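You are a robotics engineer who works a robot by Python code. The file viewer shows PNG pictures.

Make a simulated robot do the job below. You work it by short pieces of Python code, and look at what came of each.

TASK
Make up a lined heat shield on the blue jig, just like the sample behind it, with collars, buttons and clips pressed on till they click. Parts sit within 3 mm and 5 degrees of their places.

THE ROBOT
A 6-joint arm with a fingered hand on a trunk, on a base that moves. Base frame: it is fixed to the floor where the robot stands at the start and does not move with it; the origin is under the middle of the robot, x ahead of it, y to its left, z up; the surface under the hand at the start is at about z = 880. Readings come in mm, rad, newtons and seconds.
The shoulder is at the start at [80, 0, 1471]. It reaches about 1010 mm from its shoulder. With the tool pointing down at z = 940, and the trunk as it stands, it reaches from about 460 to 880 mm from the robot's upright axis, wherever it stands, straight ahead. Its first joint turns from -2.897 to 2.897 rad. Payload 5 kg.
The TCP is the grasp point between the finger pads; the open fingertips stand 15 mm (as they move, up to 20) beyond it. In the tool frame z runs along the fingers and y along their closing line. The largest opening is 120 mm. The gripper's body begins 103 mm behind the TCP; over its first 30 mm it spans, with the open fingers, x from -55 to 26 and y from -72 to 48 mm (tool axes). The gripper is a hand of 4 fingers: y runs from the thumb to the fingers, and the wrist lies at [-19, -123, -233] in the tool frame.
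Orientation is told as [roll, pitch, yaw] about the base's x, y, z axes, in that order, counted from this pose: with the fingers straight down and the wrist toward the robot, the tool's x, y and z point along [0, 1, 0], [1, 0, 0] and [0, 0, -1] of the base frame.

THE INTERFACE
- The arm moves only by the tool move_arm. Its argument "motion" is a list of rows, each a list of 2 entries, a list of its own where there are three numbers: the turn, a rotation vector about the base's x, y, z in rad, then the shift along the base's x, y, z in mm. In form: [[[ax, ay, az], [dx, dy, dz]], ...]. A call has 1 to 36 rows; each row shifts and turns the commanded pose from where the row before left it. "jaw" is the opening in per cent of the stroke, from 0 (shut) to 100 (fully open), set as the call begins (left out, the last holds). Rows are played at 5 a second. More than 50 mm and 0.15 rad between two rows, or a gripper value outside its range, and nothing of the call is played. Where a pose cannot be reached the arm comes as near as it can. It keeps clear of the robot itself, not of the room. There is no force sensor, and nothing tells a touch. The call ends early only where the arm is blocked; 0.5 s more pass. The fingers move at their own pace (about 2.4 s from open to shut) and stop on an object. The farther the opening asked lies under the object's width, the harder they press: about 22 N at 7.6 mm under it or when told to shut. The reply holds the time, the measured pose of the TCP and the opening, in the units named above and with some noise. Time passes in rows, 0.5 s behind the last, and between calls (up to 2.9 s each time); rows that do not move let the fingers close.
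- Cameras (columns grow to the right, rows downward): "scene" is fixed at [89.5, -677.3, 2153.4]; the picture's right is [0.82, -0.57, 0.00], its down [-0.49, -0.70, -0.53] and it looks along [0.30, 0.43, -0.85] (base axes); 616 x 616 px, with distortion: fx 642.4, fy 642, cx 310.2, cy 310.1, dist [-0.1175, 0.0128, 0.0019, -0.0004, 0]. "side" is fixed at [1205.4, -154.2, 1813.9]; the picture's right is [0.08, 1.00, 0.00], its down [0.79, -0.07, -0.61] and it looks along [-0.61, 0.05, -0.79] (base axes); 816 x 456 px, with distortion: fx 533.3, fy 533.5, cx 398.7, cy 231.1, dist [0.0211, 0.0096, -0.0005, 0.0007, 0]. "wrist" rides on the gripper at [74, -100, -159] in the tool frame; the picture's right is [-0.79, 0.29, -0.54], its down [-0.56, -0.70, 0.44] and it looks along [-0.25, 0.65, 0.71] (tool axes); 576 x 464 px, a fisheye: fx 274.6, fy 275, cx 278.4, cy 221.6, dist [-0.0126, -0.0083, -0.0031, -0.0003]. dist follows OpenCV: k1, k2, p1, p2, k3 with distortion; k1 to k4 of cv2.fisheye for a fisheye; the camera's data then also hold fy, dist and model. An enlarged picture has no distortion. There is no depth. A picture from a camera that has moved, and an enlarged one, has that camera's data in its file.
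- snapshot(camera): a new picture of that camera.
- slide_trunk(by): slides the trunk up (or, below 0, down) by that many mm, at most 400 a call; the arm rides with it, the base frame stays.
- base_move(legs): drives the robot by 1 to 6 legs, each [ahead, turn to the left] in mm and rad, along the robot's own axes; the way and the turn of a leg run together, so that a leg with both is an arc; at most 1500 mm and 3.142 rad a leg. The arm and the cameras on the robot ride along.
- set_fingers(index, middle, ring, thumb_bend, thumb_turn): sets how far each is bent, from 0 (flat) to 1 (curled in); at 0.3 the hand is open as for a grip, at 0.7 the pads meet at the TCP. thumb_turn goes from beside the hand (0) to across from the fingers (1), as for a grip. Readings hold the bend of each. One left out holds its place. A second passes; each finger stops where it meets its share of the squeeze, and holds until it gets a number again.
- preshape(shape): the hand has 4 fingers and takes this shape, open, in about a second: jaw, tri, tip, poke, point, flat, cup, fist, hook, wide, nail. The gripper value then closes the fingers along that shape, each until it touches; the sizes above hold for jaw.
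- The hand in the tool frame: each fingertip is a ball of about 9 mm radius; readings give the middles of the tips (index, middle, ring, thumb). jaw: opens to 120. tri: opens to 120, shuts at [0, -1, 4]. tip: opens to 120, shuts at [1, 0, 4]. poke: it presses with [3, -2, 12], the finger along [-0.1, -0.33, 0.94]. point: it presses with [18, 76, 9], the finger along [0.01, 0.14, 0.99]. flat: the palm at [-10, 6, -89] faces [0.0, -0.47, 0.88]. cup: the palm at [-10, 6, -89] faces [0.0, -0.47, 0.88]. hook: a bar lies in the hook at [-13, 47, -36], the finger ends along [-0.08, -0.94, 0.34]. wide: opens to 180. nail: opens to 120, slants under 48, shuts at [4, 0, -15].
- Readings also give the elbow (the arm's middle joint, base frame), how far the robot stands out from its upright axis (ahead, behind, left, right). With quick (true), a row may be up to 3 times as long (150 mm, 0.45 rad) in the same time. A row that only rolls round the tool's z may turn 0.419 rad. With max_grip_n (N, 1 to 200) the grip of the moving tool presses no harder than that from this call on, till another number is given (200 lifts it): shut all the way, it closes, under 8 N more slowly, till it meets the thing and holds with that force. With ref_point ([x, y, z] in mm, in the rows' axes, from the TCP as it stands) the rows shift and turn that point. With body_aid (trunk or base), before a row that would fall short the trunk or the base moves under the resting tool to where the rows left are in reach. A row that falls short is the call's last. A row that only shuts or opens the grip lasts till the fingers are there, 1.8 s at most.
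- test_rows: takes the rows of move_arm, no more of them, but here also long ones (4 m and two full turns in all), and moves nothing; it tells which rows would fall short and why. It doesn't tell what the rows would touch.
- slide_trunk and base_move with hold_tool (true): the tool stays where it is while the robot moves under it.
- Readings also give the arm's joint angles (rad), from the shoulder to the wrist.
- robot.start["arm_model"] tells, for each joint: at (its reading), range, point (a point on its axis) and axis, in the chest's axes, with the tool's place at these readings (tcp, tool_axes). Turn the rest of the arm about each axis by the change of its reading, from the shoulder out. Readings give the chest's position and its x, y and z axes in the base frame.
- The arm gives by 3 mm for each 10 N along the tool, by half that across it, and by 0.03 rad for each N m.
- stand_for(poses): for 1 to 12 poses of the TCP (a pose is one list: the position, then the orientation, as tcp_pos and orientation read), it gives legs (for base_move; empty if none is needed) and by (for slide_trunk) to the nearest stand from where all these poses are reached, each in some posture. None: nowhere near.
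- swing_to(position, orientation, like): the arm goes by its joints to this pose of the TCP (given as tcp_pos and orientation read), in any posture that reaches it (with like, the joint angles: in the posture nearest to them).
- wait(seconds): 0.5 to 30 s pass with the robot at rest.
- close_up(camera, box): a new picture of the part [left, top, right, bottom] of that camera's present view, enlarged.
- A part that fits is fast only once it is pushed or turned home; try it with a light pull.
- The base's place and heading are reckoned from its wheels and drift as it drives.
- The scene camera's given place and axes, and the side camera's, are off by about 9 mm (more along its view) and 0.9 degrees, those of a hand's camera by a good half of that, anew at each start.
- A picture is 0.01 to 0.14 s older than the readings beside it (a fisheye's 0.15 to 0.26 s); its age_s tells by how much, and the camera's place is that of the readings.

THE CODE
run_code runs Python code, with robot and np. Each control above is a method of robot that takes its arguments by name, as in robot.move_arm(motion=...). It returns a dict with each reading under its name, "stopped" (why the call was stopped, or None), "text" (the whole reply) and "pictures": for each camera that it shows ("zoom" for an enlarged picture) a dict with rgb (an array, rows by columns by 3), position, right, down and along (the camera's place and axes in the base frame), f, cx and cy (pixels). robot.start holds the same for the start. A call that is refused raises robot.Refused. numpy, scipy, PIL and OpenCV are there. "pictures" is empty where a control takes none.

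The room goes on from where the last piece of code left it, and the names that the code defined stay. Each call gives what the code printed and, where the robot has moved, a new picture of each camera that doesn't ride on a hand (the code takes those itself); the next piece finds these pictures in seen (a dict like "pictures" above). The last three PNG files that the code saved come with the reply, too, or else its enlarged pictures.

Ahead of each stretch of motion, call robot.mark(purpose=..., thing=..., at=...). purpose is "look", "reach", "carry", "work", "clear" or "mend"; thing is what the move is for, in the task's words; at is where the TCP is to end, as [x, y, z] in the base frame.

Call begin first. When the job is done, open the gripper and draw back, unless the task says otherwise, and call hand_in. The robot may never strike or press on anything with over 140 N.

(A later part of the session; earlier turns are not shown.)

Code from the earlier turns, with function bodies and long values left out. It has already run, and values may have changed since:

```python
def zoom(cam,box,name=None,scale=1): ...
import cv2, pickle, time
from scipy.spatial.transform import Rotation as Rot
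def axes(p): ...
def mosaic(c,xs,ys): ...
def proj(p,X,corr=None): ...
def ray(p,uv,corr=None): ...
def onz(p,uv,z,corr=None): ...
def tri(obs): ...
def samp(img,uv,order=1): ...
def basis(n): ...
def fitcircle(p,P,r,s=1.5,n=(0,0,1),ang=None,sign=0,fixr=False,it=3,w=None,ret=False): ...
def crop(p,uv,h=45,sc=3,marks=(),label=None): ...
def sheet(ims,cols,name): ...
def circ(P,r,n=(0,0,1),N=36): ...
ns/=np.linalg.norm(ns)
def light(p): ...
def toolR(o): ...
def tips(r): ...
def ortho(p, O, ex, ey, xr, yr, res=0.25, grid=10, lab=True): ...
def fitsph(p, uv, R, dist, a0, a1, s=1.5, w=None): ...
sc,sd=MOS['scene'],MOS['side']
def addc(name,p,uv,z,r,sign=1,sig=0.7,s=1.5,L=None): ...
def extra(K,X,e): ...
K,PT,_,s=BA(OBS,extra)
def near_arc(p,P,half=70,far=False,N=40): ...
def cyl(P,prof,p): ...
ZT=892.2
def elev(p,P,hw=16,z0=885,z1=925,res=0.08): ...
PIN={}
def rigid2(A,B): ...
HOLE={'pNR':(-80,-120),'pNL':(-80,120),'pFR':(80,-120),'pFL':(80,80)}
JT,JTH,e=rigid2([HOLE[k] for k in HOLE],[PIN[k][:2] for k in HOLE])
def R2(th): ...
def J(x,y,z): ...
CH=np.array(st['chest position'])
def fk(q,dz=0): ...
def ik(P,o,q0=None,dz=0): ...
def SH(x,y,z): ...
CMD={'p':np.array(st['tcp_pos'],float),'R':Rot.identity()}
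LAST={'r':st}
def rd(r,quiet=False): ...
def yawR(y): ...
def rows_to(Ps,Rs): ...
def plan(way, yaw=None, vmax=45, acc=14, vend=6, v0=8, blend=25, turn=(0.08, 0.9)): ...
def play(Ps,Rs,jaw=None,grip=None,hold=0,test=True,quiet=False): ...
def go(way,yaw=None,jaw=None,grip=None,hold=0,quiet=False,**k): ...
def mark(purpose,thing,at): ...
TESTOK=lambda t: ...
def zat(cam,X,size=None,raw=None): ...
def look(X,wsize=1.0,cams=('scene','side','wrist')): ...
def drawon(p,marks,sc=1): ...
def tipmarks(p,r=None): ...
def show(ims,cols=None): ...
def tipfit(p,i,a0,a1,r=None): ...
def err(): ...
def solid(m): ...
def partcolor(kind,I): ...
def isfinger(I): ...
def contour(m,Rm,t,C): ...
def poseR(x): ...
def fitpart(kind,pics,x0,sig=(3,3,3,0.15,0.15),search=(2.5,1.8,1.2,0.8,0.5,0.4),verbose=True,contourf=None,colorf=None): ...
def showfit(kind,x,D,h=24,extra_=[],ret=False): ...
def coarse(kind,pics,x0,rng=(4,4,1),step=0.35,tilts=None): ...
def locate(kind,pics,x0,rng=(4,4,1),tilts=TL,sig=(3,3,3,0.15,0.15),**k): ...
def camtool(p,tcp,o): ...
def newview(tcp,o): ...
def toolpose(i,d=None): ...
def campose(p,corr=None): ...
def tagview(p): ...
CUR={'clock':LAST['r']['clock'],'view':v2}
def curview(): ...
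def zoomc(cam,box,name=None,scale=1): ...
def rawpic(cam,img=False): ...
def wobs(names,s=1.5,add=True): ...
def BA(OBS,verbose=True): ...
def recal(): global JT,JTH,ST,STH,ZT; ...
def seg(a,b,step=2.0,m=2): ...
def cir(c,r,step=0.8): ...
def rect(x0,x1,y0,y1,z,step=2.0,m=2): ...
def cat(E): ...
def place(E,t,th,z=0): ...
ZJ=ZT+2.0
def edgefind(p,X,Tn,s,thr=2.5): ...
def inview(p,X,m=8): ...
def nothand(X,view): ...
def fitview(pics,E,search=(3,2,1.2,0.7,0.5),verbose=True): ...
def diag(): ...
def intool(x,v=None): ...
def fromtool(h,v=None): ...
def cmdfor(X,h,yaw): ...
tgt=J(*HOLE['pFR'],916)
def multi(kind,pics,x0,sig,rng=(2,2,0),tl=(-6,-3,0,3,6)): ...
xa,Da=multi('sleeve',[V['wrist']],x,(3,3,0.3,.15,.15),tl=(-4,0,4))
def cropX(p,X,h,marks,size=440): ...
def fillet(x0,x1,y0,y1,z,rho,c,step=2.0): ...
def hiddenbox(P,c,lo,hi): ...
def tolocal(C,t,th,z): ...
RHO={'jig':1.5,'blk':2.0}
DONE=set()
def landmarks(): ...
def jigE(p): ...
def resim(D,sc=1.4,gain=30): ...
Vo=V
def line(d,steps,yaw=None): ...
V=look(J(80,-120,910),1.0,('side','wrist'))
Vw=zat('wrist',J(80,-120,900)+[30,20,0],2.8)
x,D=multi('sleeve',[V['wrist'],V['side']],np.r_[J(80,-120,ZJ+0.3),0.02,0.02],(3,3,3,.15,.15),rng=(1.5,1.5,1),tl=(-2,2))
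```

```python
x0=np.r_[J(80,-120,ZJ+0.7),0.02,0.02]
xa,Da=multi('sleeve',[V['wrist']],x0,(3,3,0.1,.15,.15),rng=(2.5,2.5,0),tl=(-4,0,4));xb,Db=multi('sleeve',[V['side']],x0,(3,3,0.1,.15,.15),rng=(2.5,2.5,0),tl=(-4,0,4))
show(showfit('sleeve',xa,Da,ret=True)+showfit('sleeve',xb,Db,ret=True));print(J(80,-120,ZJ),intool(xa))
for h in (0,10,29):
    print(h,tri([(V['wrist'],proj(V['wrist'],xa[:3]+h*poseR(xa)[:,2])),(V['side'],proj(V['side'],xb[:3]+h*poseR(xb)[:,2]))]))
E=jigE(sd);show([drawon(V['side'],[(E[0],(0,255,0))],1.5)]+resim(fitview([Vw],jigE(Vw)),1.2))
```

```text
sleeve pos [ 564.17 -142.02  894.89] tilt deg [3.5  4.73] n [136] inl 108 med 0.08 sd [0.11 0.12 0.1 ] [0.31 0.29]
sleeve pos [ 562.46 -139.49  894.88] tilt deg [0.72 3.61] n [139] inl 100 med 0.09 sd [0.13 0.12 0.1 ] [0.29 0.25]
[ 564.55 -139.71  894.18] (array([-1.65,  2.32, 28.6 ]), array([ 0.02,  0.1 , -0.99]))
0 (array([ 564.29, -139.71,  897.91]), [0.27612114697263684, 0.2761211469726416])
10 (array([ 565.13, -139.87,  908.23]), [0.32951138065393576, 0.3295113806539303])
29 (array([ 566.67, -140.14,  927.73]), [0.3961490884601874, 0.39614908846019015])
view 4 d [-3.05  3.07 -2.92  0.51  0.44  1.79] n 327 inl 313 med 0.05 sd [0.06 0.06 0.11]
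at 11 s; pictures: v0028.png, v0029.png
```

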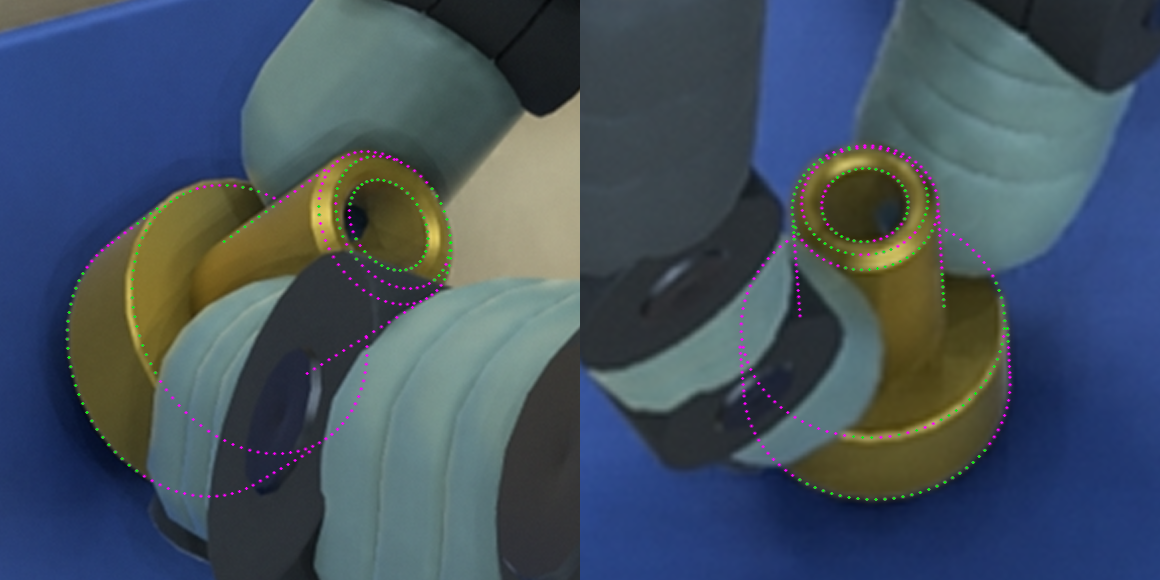

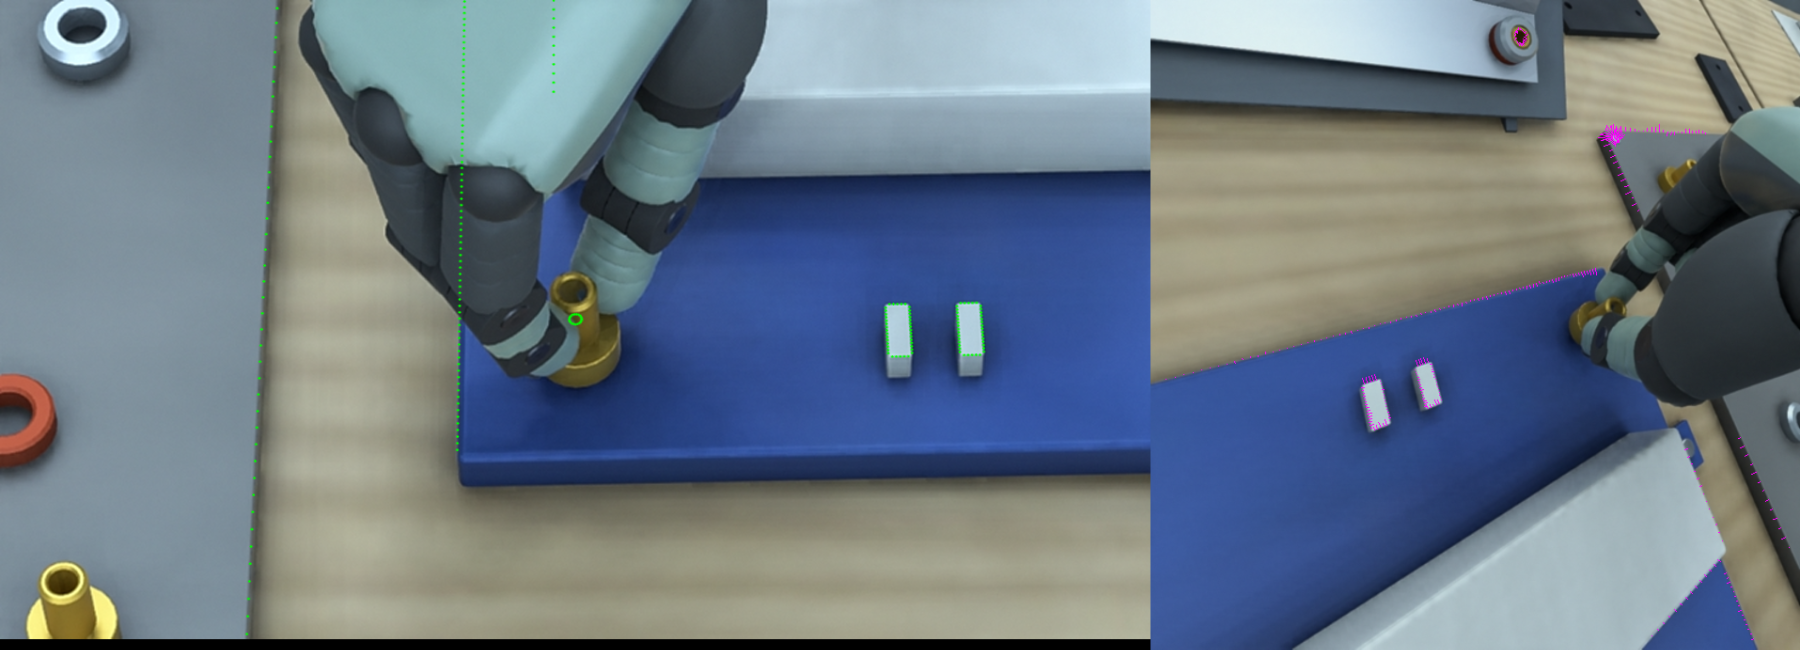

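```python
def H(yaw,pitch=0,roll=0): return Rot.from_euler('xyz',[roll,pitch,yaw],degrees=True)
OFF=np.array([0.5,0.1,0.3])   # true minus commanded
def cmdfor(X,h,R): return np.array(X)-yawR(R).as_matrix()@toolR([0,0,0])@np.asarray(h)-OFF
def curview():
    r=LAST['r']
    if CUR['clock']!=r['clock']: CUR['clock']=r['clock'];CUR['view']=newview(CMD['p']+OFF,CMD['R'].as_euler('xyz'))
    return CUR['view']
def release(jaw,thing,up=25):
    mark('clear',thing,CMD['p']+[0,0,up]);return play([],[],jaw=jaw,hold=1,quiet=True)
RS=H(-50,-3.5)
release(20,'brass sleeve 1')
DONE.add('pFR')
T=cmdfor(np.r_[PT['sl0'][:2],ZT+21.5],[0.5,0.5,3.9],RS);print(T)
mark('reach','brass sleeve 2',T)
p0=CMD['p']
r=go([[p0[0],p0[1],968],[T[0],T[1],968],T],RS,blend=[(25,45),(45,25)],v0=8,acc=12,vend=4,turn=(0.2,0.8))
r=play([],[],jaw=0,grip=7,hold=1)
V=look(PT['sl0']+[0,0,-8],1.0,('side','wrist'));Vw=zat('wrist',PT['sl0']+[0,50,-20],2.8)
D=fitview([Vw,V['wrist']],jigE(Vw));diag()
x,D=multi('sleeve',[V['wrist'],V['side']],np.r_[PT['sl0'][:2],ZT,0,0],(3,3,3,.15,.15),rng=(2.5,2.5,1),tl=(0,));ims=showfit('sleeve',x,D,ret=True);HELD=intool(x);print(HELD,'off',x[:3]-PT['sl0'])
pp=[zat(c,J(80,-120,910)) for c in ('scene','side')]
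x2,D2=multi('sleeve',pp,np.r_[J(80,-120,ZJ),0,0],(3,3,3,.15,.15),rng=(1,1,2),tl=(0,));print(x2[:3]-J(80,-120,ZJ));show(ims+showfit('sleeve',x2,D2,ret=True))
```

```text
[ 636.26 -265.01  917.24]
t 14.8 stop None tcp [637.6, -262.6, 917.2] meas-cmd [ 1.34  2.41 -0.04] ori [0.001, -0.06, -0.87] w 24.4 chestz 1469.7
   tips [[0.7, 21.8, 5.5], [-10.4, -3.9, -56.0], [-33.2, -7.8, -65.9], [-0.4, -23.2, 3.8]] bend [0.61, 0.93, 0.95, 0.62, 1.0]
t 16.3 stop None tcp [637.8, -262.8, 917.2] meas-cmd [ 1.54  2.21 -0.04] ori [0.001, -0.06, -0.87] w 6.9 chestz 1469.7
   tips [[2.1, 11.2, 4.8], [-10.7, -4.7, -62.6], [-34.0, -7.3, -71.6], [-0.2, -13.7, 2.6]] bend [0.67, 0.97, 0.98, 0.67, 1.0]
view 5 d [ 0.74  1.15  2.86  0.44  0.2  -0.07] n 200 inl 166 med 0.05 sd [0.18 0.11 0.25]
true-cmd [0.94 0.3  0.23] read-cmd [ 1.54  2.21 -0.04] fk-cmd [0.88 0.86 0.  ] rot true-cmd [0.74 1.15 2.86] q [0.363, 0.276, 0.0, 1.566, -0.339, -1.22, 0.52]
sleeve pos [ 636.65 -264.82  892.54] tilt deg [1.53 0.72] n [158, 166] inl 250 med 0.08 sd [0.06 0.06 0.07] [0.16 0.17]
(array([-0.48, -1.75, 24.87]), array([-0.01,  0.09, -1.  ])) off [ -0.96   0.33 -28.51]
sleeve pos [ 564.75 -140.01  894.32] tilt deg [0.01 0.13] n [246, 249] inl 415 med 0.08 sd [0.06 0.06 0.05] [0.15 0.16]
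[ 0.2  -0.29  0.14]
at 16 s; pictures: scene, side, v0030.png
```

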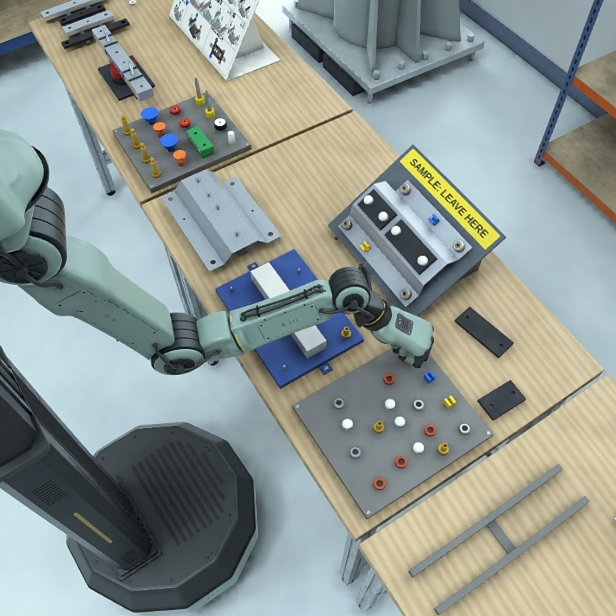

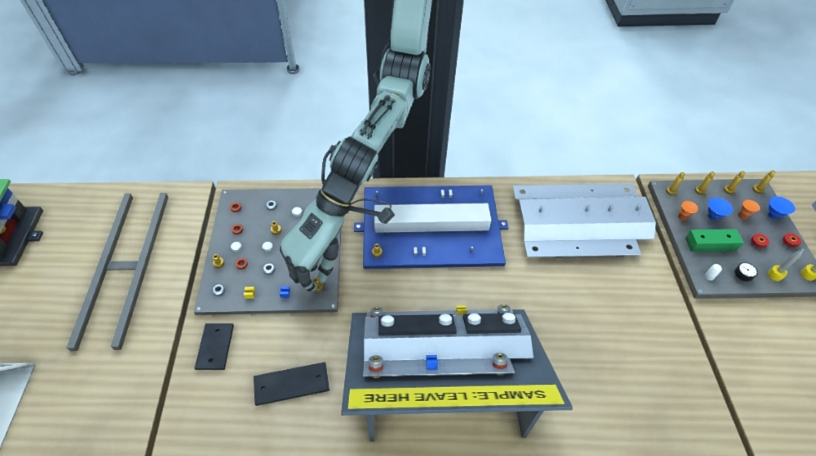

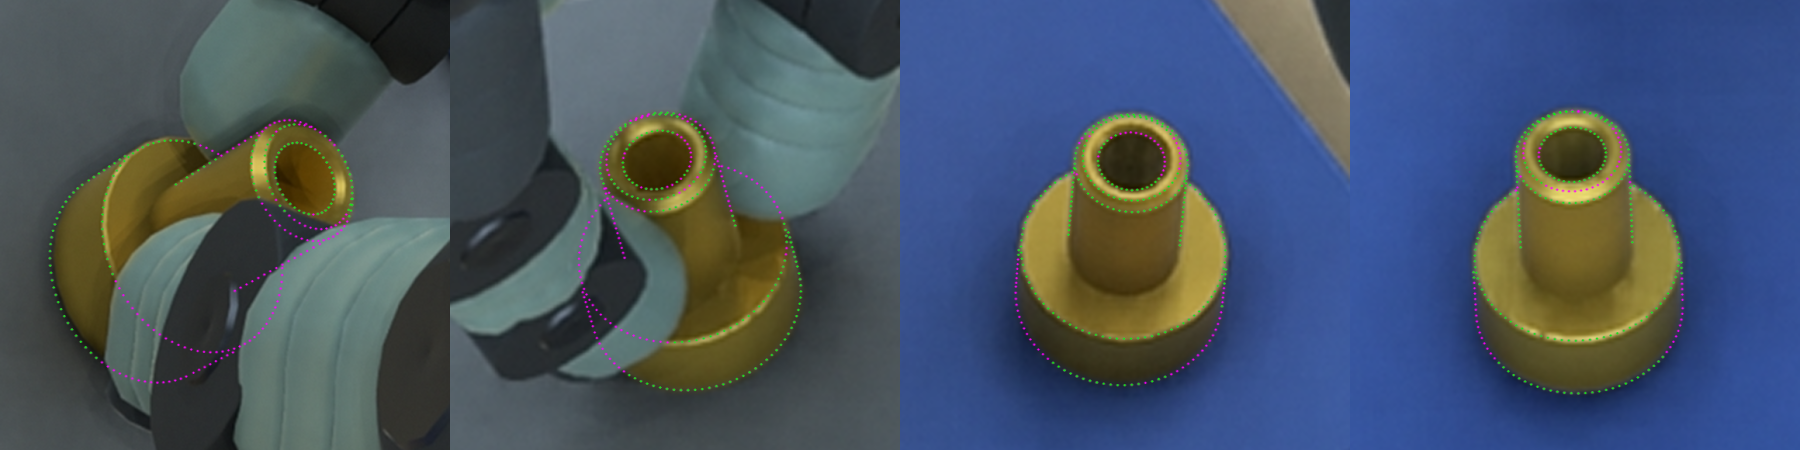

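```python
def measure(kind,X,E=None,tl=(0,),rng=(2,2,1.5),x0=None,sh=True,wc=None):
    global V,Vw
    x0=fromtool(HELD) if x0 is None else x0
    V=look(X,1.0,('side','wrist'));Rt,t=toolpose(curview());Vw=zat('wrist',np.r_[X[:2],900]+Rt@[45,-15,0] if wc is None else wc,2.8)
    fitview([Vw,V['wrist']],(E or STATIC)(Vw));diag()
    x,D=multi(kind,[V['wrist'],V['side']],x0,(3,3,3,.15,.15,.15)[:len(x0)],rng=rng,tl=tl)
    ims=showfit(kind,x,D,ret=True)
    if sh: show(ims)
    print('in tool',intool(x));return x,ims
STATIC=jigE
def carry(what,tgt,R,zc,zf,blend=((30,50),(50,18)),hold=1,v0=6,vmax=45,turn=(0.15,0.85),via=[]):
    T=cmdfor(tgt,HELD[0],R);mark('carry',what,T-[0,0,tgt[2]-zf]);p0=CMD['p']
    bl=[blend[0]]+[(80,80)]*len(via)+[blend[1]]
    return go([[p0[0],p0[1],zc]]+via+[[T[0],T[1],zc],T],R,blend=bl,v0=v0,acc=12,vend=3,hold=hold,vmax=vmax,turn=turn)
tgt=J(*HOLE['pFL'],915.5)
r=carry('brass sleeve 2 onto the far left pin',tgt,RS,964,ZJ)
x,_=measure('sleeve',tgt+[0,0,5],tl=(-2,2));print('off',x[:3]-tgt)
```

```text
t 19.3 stop None tcp [575.4, 59.9, 941.3] meas-cmd [-0.33 -0.11  1.17] ori [-0.002, -0.06, -0.872] w 5.7 chestz 1469.7
   tips [[2.9, 12.4, 5.2], [-11.0, -1.6, -68.7], [-32.7, -5.0, -78.2], [1.4, -13.8, 3.6]] bend [0.67, 1.0, 1.0, 0.68, 1.0]
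view 6 d [ 0.49  3.42  1.51 -0.88 -1.33  1.5 ] n 193 inl 180 med 0.06 sd [0.09 0.21 0.12]
true-cmd [-0.38 -1.23  1.8 ] read-cmd [-0.33 -0.11  1.17] fk-cmd [-1.34  0.79  0.58] rot true-cmd [0.49 3.42 1.51] q [-0.372, 0.133, 0.0, 1.831, -0.665, -1.67, 1.073]
sleeve pos [575.67  59.37 917.65] tilt deg [ 0.6  -0.85] n [150, 63] inl 144 med 0.11 sd [0.09 0.1  0.11] [0.32 0.26]
in tool (array([ 0.68, -1.66, 24.23]), array([-0.02,  0.06, -1.  ]))
off [-0.04 -0.61  2.15]
at 19 s; pictures: scene, side, v0031.png
```

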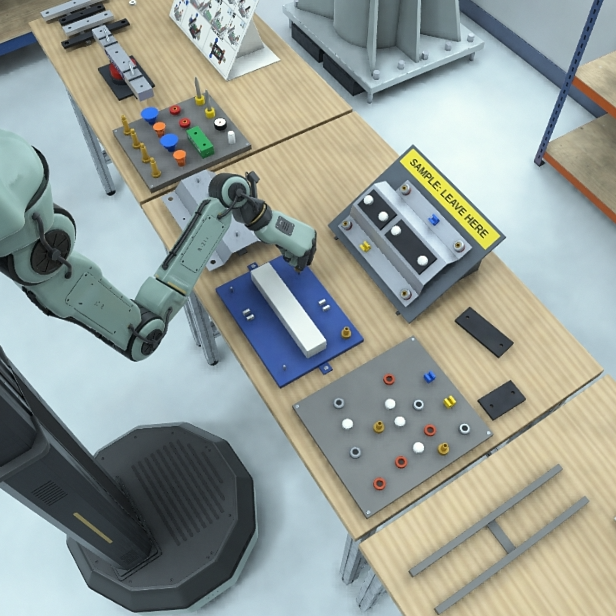

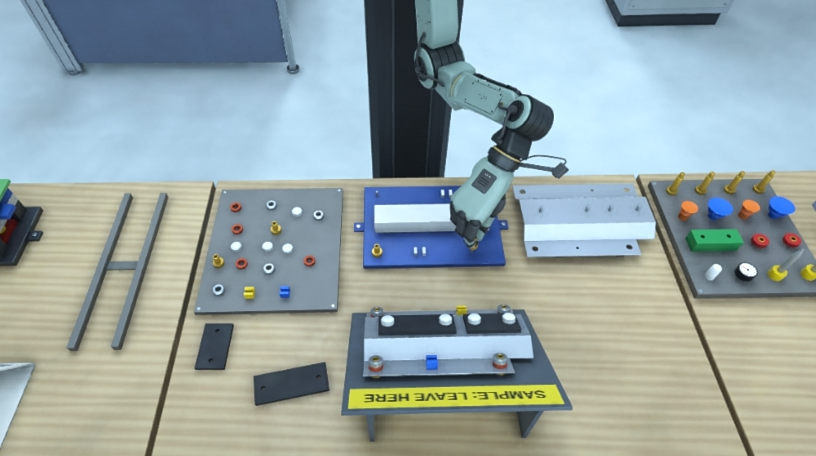

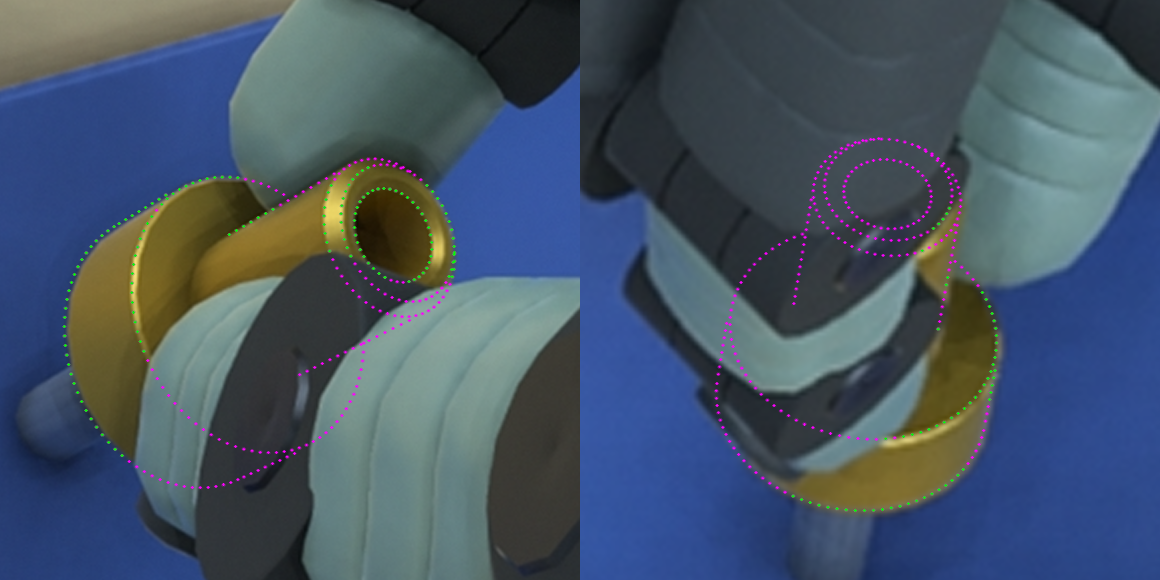

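```python
HELD=intool(x)
def lower(d,hold=0,first=2.0,steps=None):
    # sideways correction within the first mm of the way down
    d=np.array(d,float);L=-d[2];p0=CMD['p']
    if steps is None:
        n=max(1,int(np.ceil((L-first-2.5)/5.5)));steps=[first]+[(L-first-2.5)/n]*n+[2.5]
    z=np.cumsum(steps)*L/np.sum(steps);return play([p0+[d[0],d[1],-a] for a in z],[CMD['R']]*len(z),hold=hold,test=False)
r=lower([0.05,0.6,-22.3],hold=1)
x,_=measure('sleeve',J(80,80,910),tl=(0,));print('off',x[:3]-J(80,80,ZJ))
```

```text
t 20.8 stop None tcp [575.9, 60.9, 918.6] meas-cmd [0.12 0.29 0.77] ori [0.001, -0.059, -0.872] w 5.7 chestz 1469.8
   tips [[2.9, 12.4, 5.2], [-11.0, -1.6, -68.7], [-32.7, -5.0, -78.2], [1.4, -13.8, 3.6]] bend [0.67, 1.0, 1.0, 0.68, 1.0]
view 7 d [-0.92  1.54  1.73 -0.12 -0.49  1.7 ] n 124 inl 112 med 0.09 sd [0.1  0.38 0.13]
true-cmd [ 0.38 -0.39  2.  ] read-cmd [0.12 0.29 0.77] fk-cmd [-0.75 -0.36 -0.47] rot true-cmd [-0.92  1.54  1.73] q [-0.37, 0.12, 0.0, 1.777, -0.661, -1.616, 1.112]
sleeve pos [576.    59.74 894.89] tilt deg [-0.23 -0.04] n [141, 71] inl 169 med 0.09 sd [0.07 0.08 0.09] [0.28 0.22]
in tool (array([-0.38, -1.24, 24.92]), array([ 0.  ,  0.06, -1.  ]))
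off [ 0.29 -0.24  0.71]
at 21 s; pictures: scene, side, v0032.png
```

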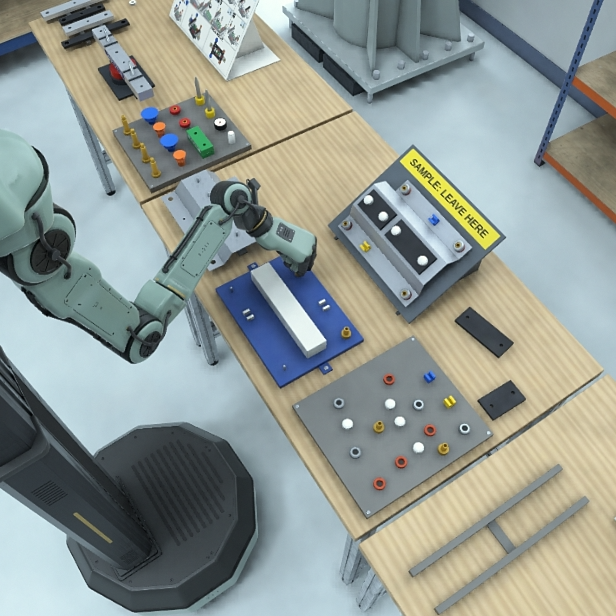

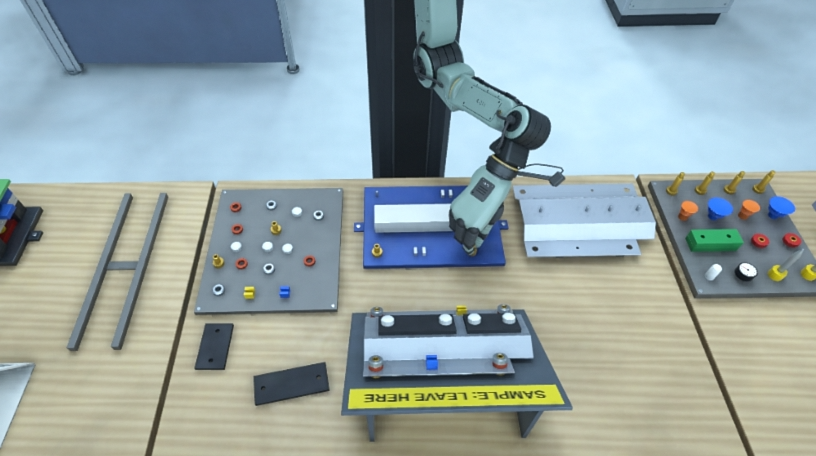

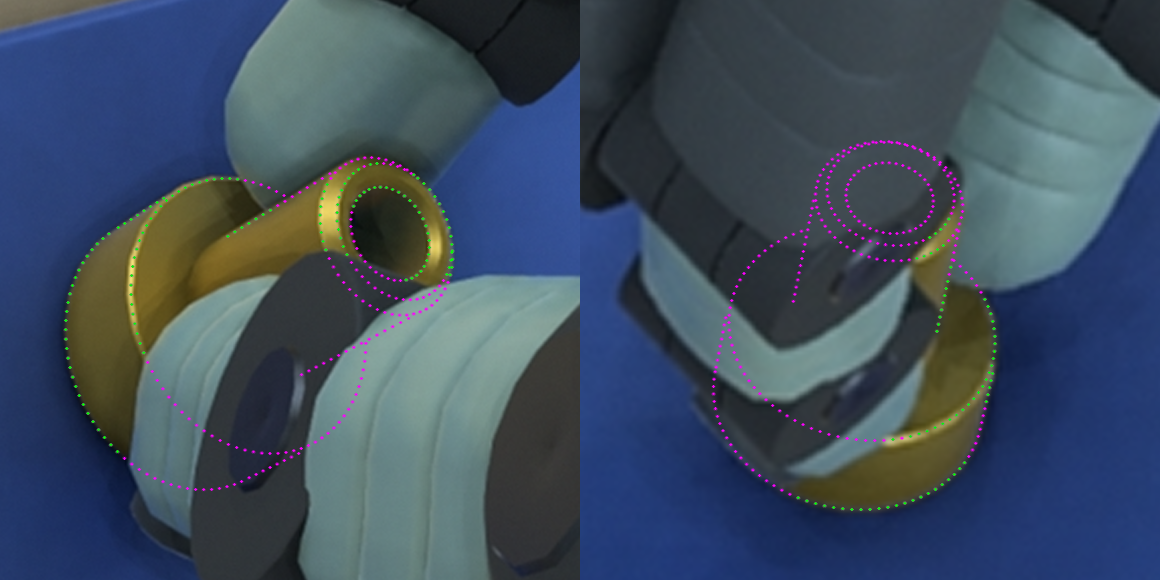

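```python
release(20,'brass sleeve 2');DONE.add('pFL')
def reach(what,X,h,R,zc,jaw=None,via=[],hold=0,blend=((25,45),(45,25)),turn=(0.15,0.85),vend=4):
    T=cmdfor(X,h,R);mark('reach',what,T);p0=CMD['p']
    return go([[p0[0],p0[1],zc]]+via+[[T[0],T[1],zc],T],R,jaw=jaw,blend=[blend[0]]+[(80,80)]*len(via)+[blend[1]],v0=8,acc=12,vend=vend,turn=turn,hold=hold,quiet=True)
def grip(n): return play([],[],jaw=0,grip=n,hold=1)
RS=H(-50,-3.8)
reach('brass sleeve 3',np.r_[PT['sl2'][:2],ZT+21.3],[1.0,0,3.9],RS,966);grip(7)
x,_=measure('sleeve',PT['sl2']-[0,0,8],x0=np.r_[PT['sl2'][:2],ZT,0,0],rng=(2.5,2.5,1));HELD=intool(x)
```

```text
t 27.3 stop None tcp [484.6, -355.4, 915.8] meas-cmd [-0.71  1.45 -1.27] ori [-0.003, -0.066, -0.877] w 8.8 chestz 1469.7
   tips [[1.7, 11.0, 4.7], [-12.2, -4.2, -61.5], [-32.8, -7.9, -71.9], [0.3, -13.6, 3.3]] bend [0.68, 0.97, 0.98, 0.67, 1.0]
view 8 d [-0.31  1.48 -3.97 -2.16  0.79 -1.72] n 164 inl 149 med 0.05 sd [0.26 0.08 0.19]
true-cmd [-1.66  0.89 -1.42] read-cmd [-0.71  1.45 -1.27] fk-cmd [-2.36  1.34 -2.25] rot true-cmd [-0.31  1.48 -3.97] q [0.716, 0.065, 0.0, 1.836, -0.113, -1.201, 0.162]
sleeve pos [ 484.56 -354.15  892.53] tilt deg [-0.3   0.38] n [186, 173] inl 261 med 0.14 sd [0.06 0.07 0.06] [0.17 0.16]
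in tool (array([ 1.89, -2.31, 23.02]), array([ 0.01,  0.07, -1.  ]))
at 27 s; pictures: scene, side, v0033.png
```

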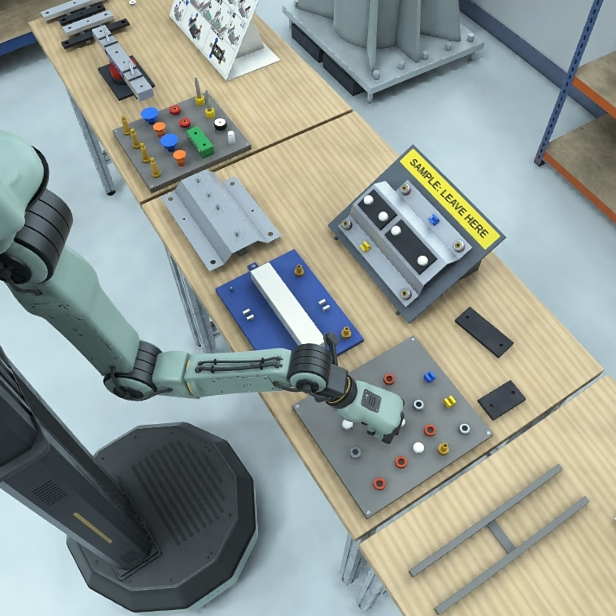

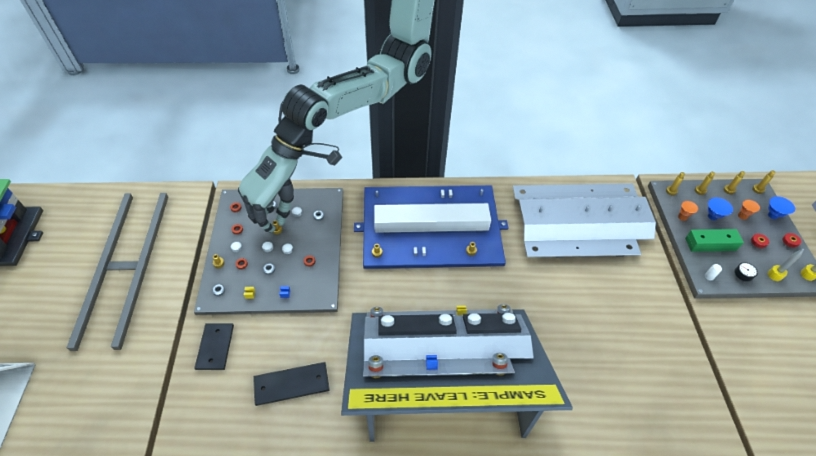

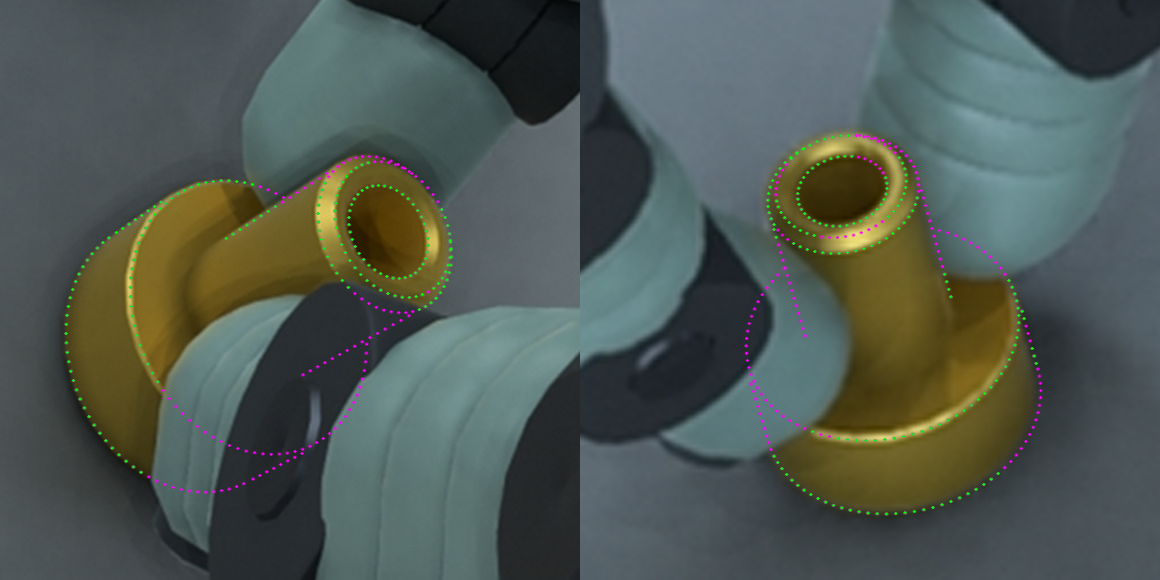

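```python
TRAJ=[]
_play=play
def play(Ps,Rs,**k):
    r=_play(Ps,Rs,**k);TRAJ.extend([(r['clock'],np.array(P),R,r['chest position'][2]-CH[2]) for P,R in zip(Ps,Rs)]);return r
tgt=J(*HOLE['pNL'],914.5)
r=carry('brass sleeve 3 onto the near left pin',tgt,RS,962,ZJ,via=[[425,-170,962]])
x,_=measure('sleeve',tgt+[0,0,5],tl=(-2,2),rng=(3,3,2.5));print('off',x[:3]-tgt)
```

```text
would fall short: row 10, 11, 12, 13, 14, 15 (row 10: the arm would meet the robot's body; short by 35.0 mm and 0.0 rad; another posture of the arm reaches the last pose; with body_aid the robot looks for a place from which the rows are in reach)
fingertips at the last pose, as now bent (base frame): [[426.0, 100.0, 933.0], [403.0, 106.0, 999.0], [384.0, 96.0, 1008.0], [408.0, 118.0, 933.0]]
Traceback (most recent call last):
  File "code42", line 15, in carry
    return go([[p0[0],p0[1],zc]]+via+[[T[0],T[1],zc],T],R,blend=bl,v0=v0,acc=12,vend=3,hold=hold,vmax=vmax,turn=turn)
  File "code19", line 50, in go
    def go(way,yaw=None,jaw=None,grip=None,hold=0,quiet=False,**k): return play(*plan(way,yaw,**k),jaw=jaw,grip=grip,hold=hold,quiet=quiet)
                                                                           ~~~~^^^^^^^^^^^^^^^^^^^^^^^^^^^^^^^^^^^^^^^^^^^^^^^^^^^^^^^^^^^^
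  File "code45", line 5, in play
    r=_play(Ps,Rs,**k);TRAJ.extend([(r['clock'],np.array(P),R,r['chest position'][2]-CH[2]) for P,R in zip(Ps,Rs)]);return r
  File "code19", line 42, in play
    if not TESTOK(t): print(t); raise RuntimeError('rows fall short')
                                ^^^^^^^^^^^^^^^^^^^^^^^^^^^^^^^^^^^^^
RuntimeError: rows fall short
at 27 s; pictures: scene, side
```

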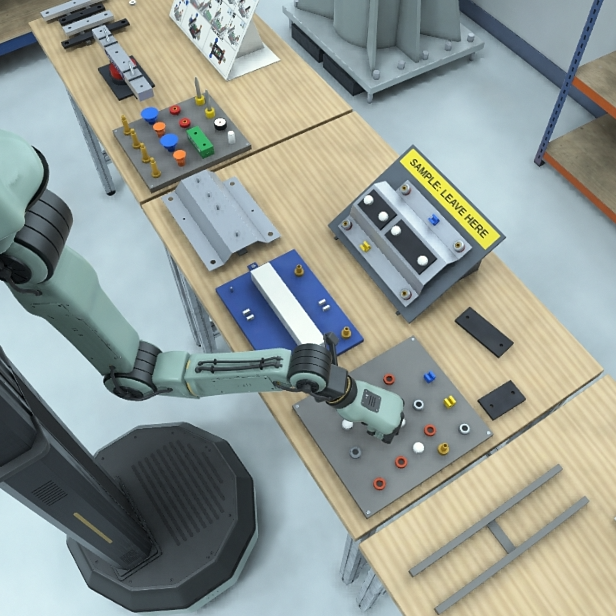

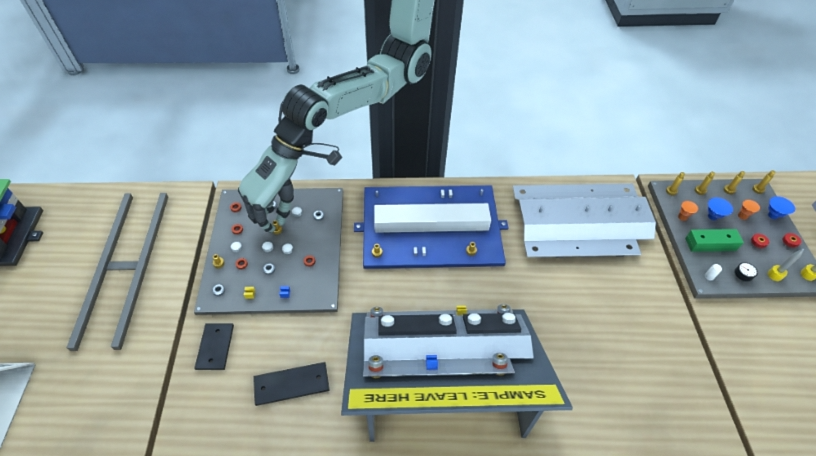

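```python
def tst(Ps,Rs):
    return robot.test_rows(motion=rows_to(Ps,Rs))['text'].split('\n')[0]
for nm,P in (('pNL',J(-80,120,0)),('pNR',J(-80,-120,0)),('clY',J(-80,40,0))):
    for yaw in (-50,-60,-70,-80,-90,-100):
        R=H(yaw,-3.8);Ps=[np.array([560,P[1],965.]),np.r_[P[:2],962],np.r_[P[:2],940],np.r_[P[:2],915]]
        t=tst(Ps,[R]*4);q,_=ik(Ps[2],R.as_euler('xyz'));print(nm,yaw,q,fk(q)[2][3],t[:130])
```

```text
pNL -50 [-0.71 -0.13  0.    2.12 -0.76 -1.89  1.3 ] [  67.21  -10.59 1061.19] every row is in reach
pNL -60 [-0.71 -0.07  0.    2.06 -0.79 -2.01  1.42] [  85.67    5.32 1060.97] would fall short: row 2 (row 2: joint 5 at its end (1 is at the shoulder); short by 25.0 mm and 0.0 rad; another posture of the ar
pNL -70 [-0.7  -0.02  0.    2.   -0.8  -2.11  1.54] [ 103.81   20.62 1062.16] would fall short: row 2, 3, 4 (row 2: joint 5 at its end (1 is at the shoulder); short by 108.0 mm and 0.0 rad; the last pose is i
pNL -80 [-0.69  0.04  0.    1.94 -0.79 -2.21  1.67] [ 121.65   34.42 1064.57] would fall short: row 1, 2, 3, 4 (row 1: joint 5 at its end (1 is at the shoulder); short by 36.0 mm and 0.052 rad; no clear postu
pNL -90 [-0.66  0.09  0.    1.88 -0.76 -2.3   1.8 ] [ 139.12   46.09 1067.96] would fall short: row 1, 2, 3, 4 (row 1: joint 5 at its end (1 is at the shoulder); short by 87.0 mm and 0.122 rad; no clear postu
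pNL -100 [-0.63  0.14  0.    1.82 -0.71 -2.37  1.95] [ 156.04   55.28 1072.03] would fall short: row 1, 2, 3, 4 (row 1: joint 5 at its end (1 is at the shoulder); short by 123.0 mm and 0.227 rad; no clear post
pNR -50 [ 0.17 -0.35  0.    2.3  -0.45 -1.39  0.66] [ -24.49   17.18 1074.63] would fall short: row 2, 3, 4 (row 2: the arm would meet the robot's body; short by 18.0 mm and 0.0 rad; the last pose is in reach
pNR -60 [ 0.09 -0.31  0.    2.27 -0.57 -1.51  0.86] [  -8.92    7.36 1070.56] would fall short: row 3, 4 (row 3: the arm would meet the robot's body; short by 22.0 mm and 0.0 rad; the last pose is in reach wi
pNR -70 [ 0.03 -0.26  0.    2.24 -0.66 -1.65  1.03] [  11.56    1.69 1066.52] every row is in reach
pNR -80 [-0.01 -0.2   0.    2.19 -0.72 -1.78  1.17] [  34.79   -0.57 1063.3 ] every row is in reach
pNR -90 [-0.02 -0.14  0.    2.13 -0.76 -1.9   1.3 ] [  59.18   -0.73 1061.37] every row is in reach
pNR -100 [-0.03 -0.08  0.    2.08 -0.79 -2.01  1.43] [  83.62   -0.12 1060.9 ] would fall short: row 2 (row 2: joint 5 at its end (1 is at the shoulder); short by 107.0 mm and 0.017 rad; another posture of the
clY -50 [-0.49 -0.26  0.    2.23 -0.71 -1.74  1.15] [  20.51  -31.41 1066.31] every row is in reach
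clY -60 [-0.51 -0.2   0.    2.18 -0.75 -1.87  1.28] [  42.64  -20.72 1063.03] every row is in reach
clY -70 [-0.52 -0.14  0.    2.13 -0.78 -1.99  1.4 ] [  64.36   -8.67 1061.24] would fall short: row 2 (row 2: joint 5 at its end (1 is at the shoulder); short by 13.0 mm and 0.0 rad; another posture of the ar
clY -80 [-0.51 -0.08  0.    2.07 -0.8  -2.1   1.52] [  85.5     3.24 1060.94] would fall short: row 2, 3, 4 (row 2: joint 5 at its end (1 is at the shoulder); short by 130.0 mm and 0.0 rad; the last pose is i
clY -90 [-0.49 -0.02  0.    2.01 -0.79 -2.2   1.64] [ 105.96   13.96 1062.01] would fall short: row 1, 2, 3, 4 (row 1: joint 5 at its end (1 is at the shoulder); short by 39.0 mm and 0.07 rad; no clear postur
clY -100 [-0.46  0.03  0.    1.95 -0.77 -2.29  1.77] [ 125.6    22.8  1064.18] would fall short: row 1, 2, 3, 4 (row 1: joint 5 at its end (1 is at the shoulder); short by 72.0 mm and 0.157 rad; no clear postu
at 27 s; pictures: scene, side
```

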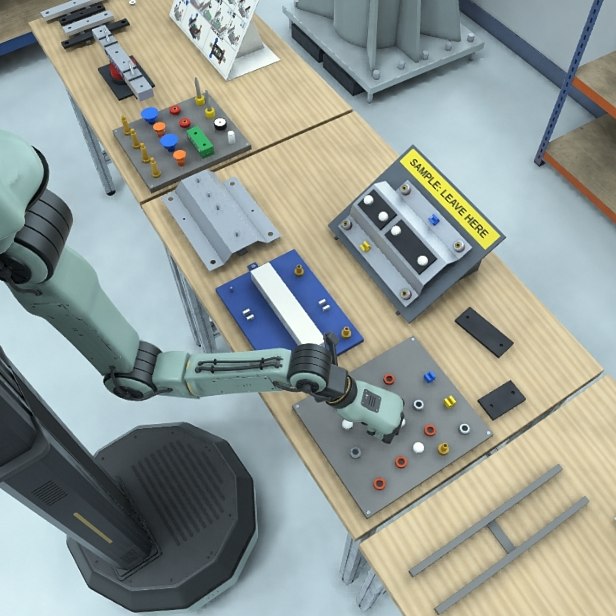

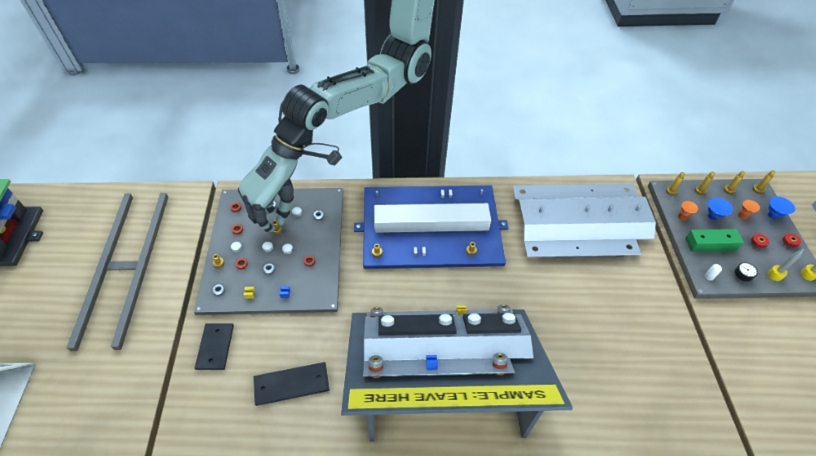

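```python
r=carry('brass sleeve 3 onto the near left pin',tgt,RS,964,ZJ,via=[[460,-40,964]])
x,_=measure('sleeve',tgt+[0,0,5],tl=(-2,2),rng=(3,3,2.5));print('off',x[:3]-tgt)
```

```text
t 30.9 stop None tcp [417.0, 107.7, 937.1] meas-cmd [ 0.25  0.77 -0.22] ori [0.0, -0.067, -0.869] w 8.8 chestz 1469.7
   tips [[1.7, 11.0, 4.7], [-11.6, -3.7, -69.1], [-33.2, -6.0, -78.0], [0.3, -13.6, 3.3]] bend [0.68, 1.0, 1.0, 0.67, 1.0]
view 9 d [-4.22 -5.12  0.84 -0.17 -0.5  -0.11] n 248 inl 248 med 0.02 sd [0.11 0.45 0.22]
true-cmd [ 0.33 -0.4   0.19] read-cmd [ 0.25  0.77 -0.22] fk-cmd [ 0.64  0.83 -1.09] rot true-cmd [-4.22 -5.12  0.84] q [-0.71, -0.141, 0.0, 2.119, -0.757, -1.881, 1.306]
sleeve pos [418.47 107.96 914.27] tilt deg [-1.6  -0.64] n [182, 64] inl 190 med 0.09 sd [0.07 0.08 0.07] [0.21 0.18]
in tool (array([ 1.97, -1.9 , 23.16]), array([ 0.01,  0.04, -1.  ]))
off [ 0.27 -0.88 -0.23]
at 31 s; pictures: scene, side, v0034.png
```

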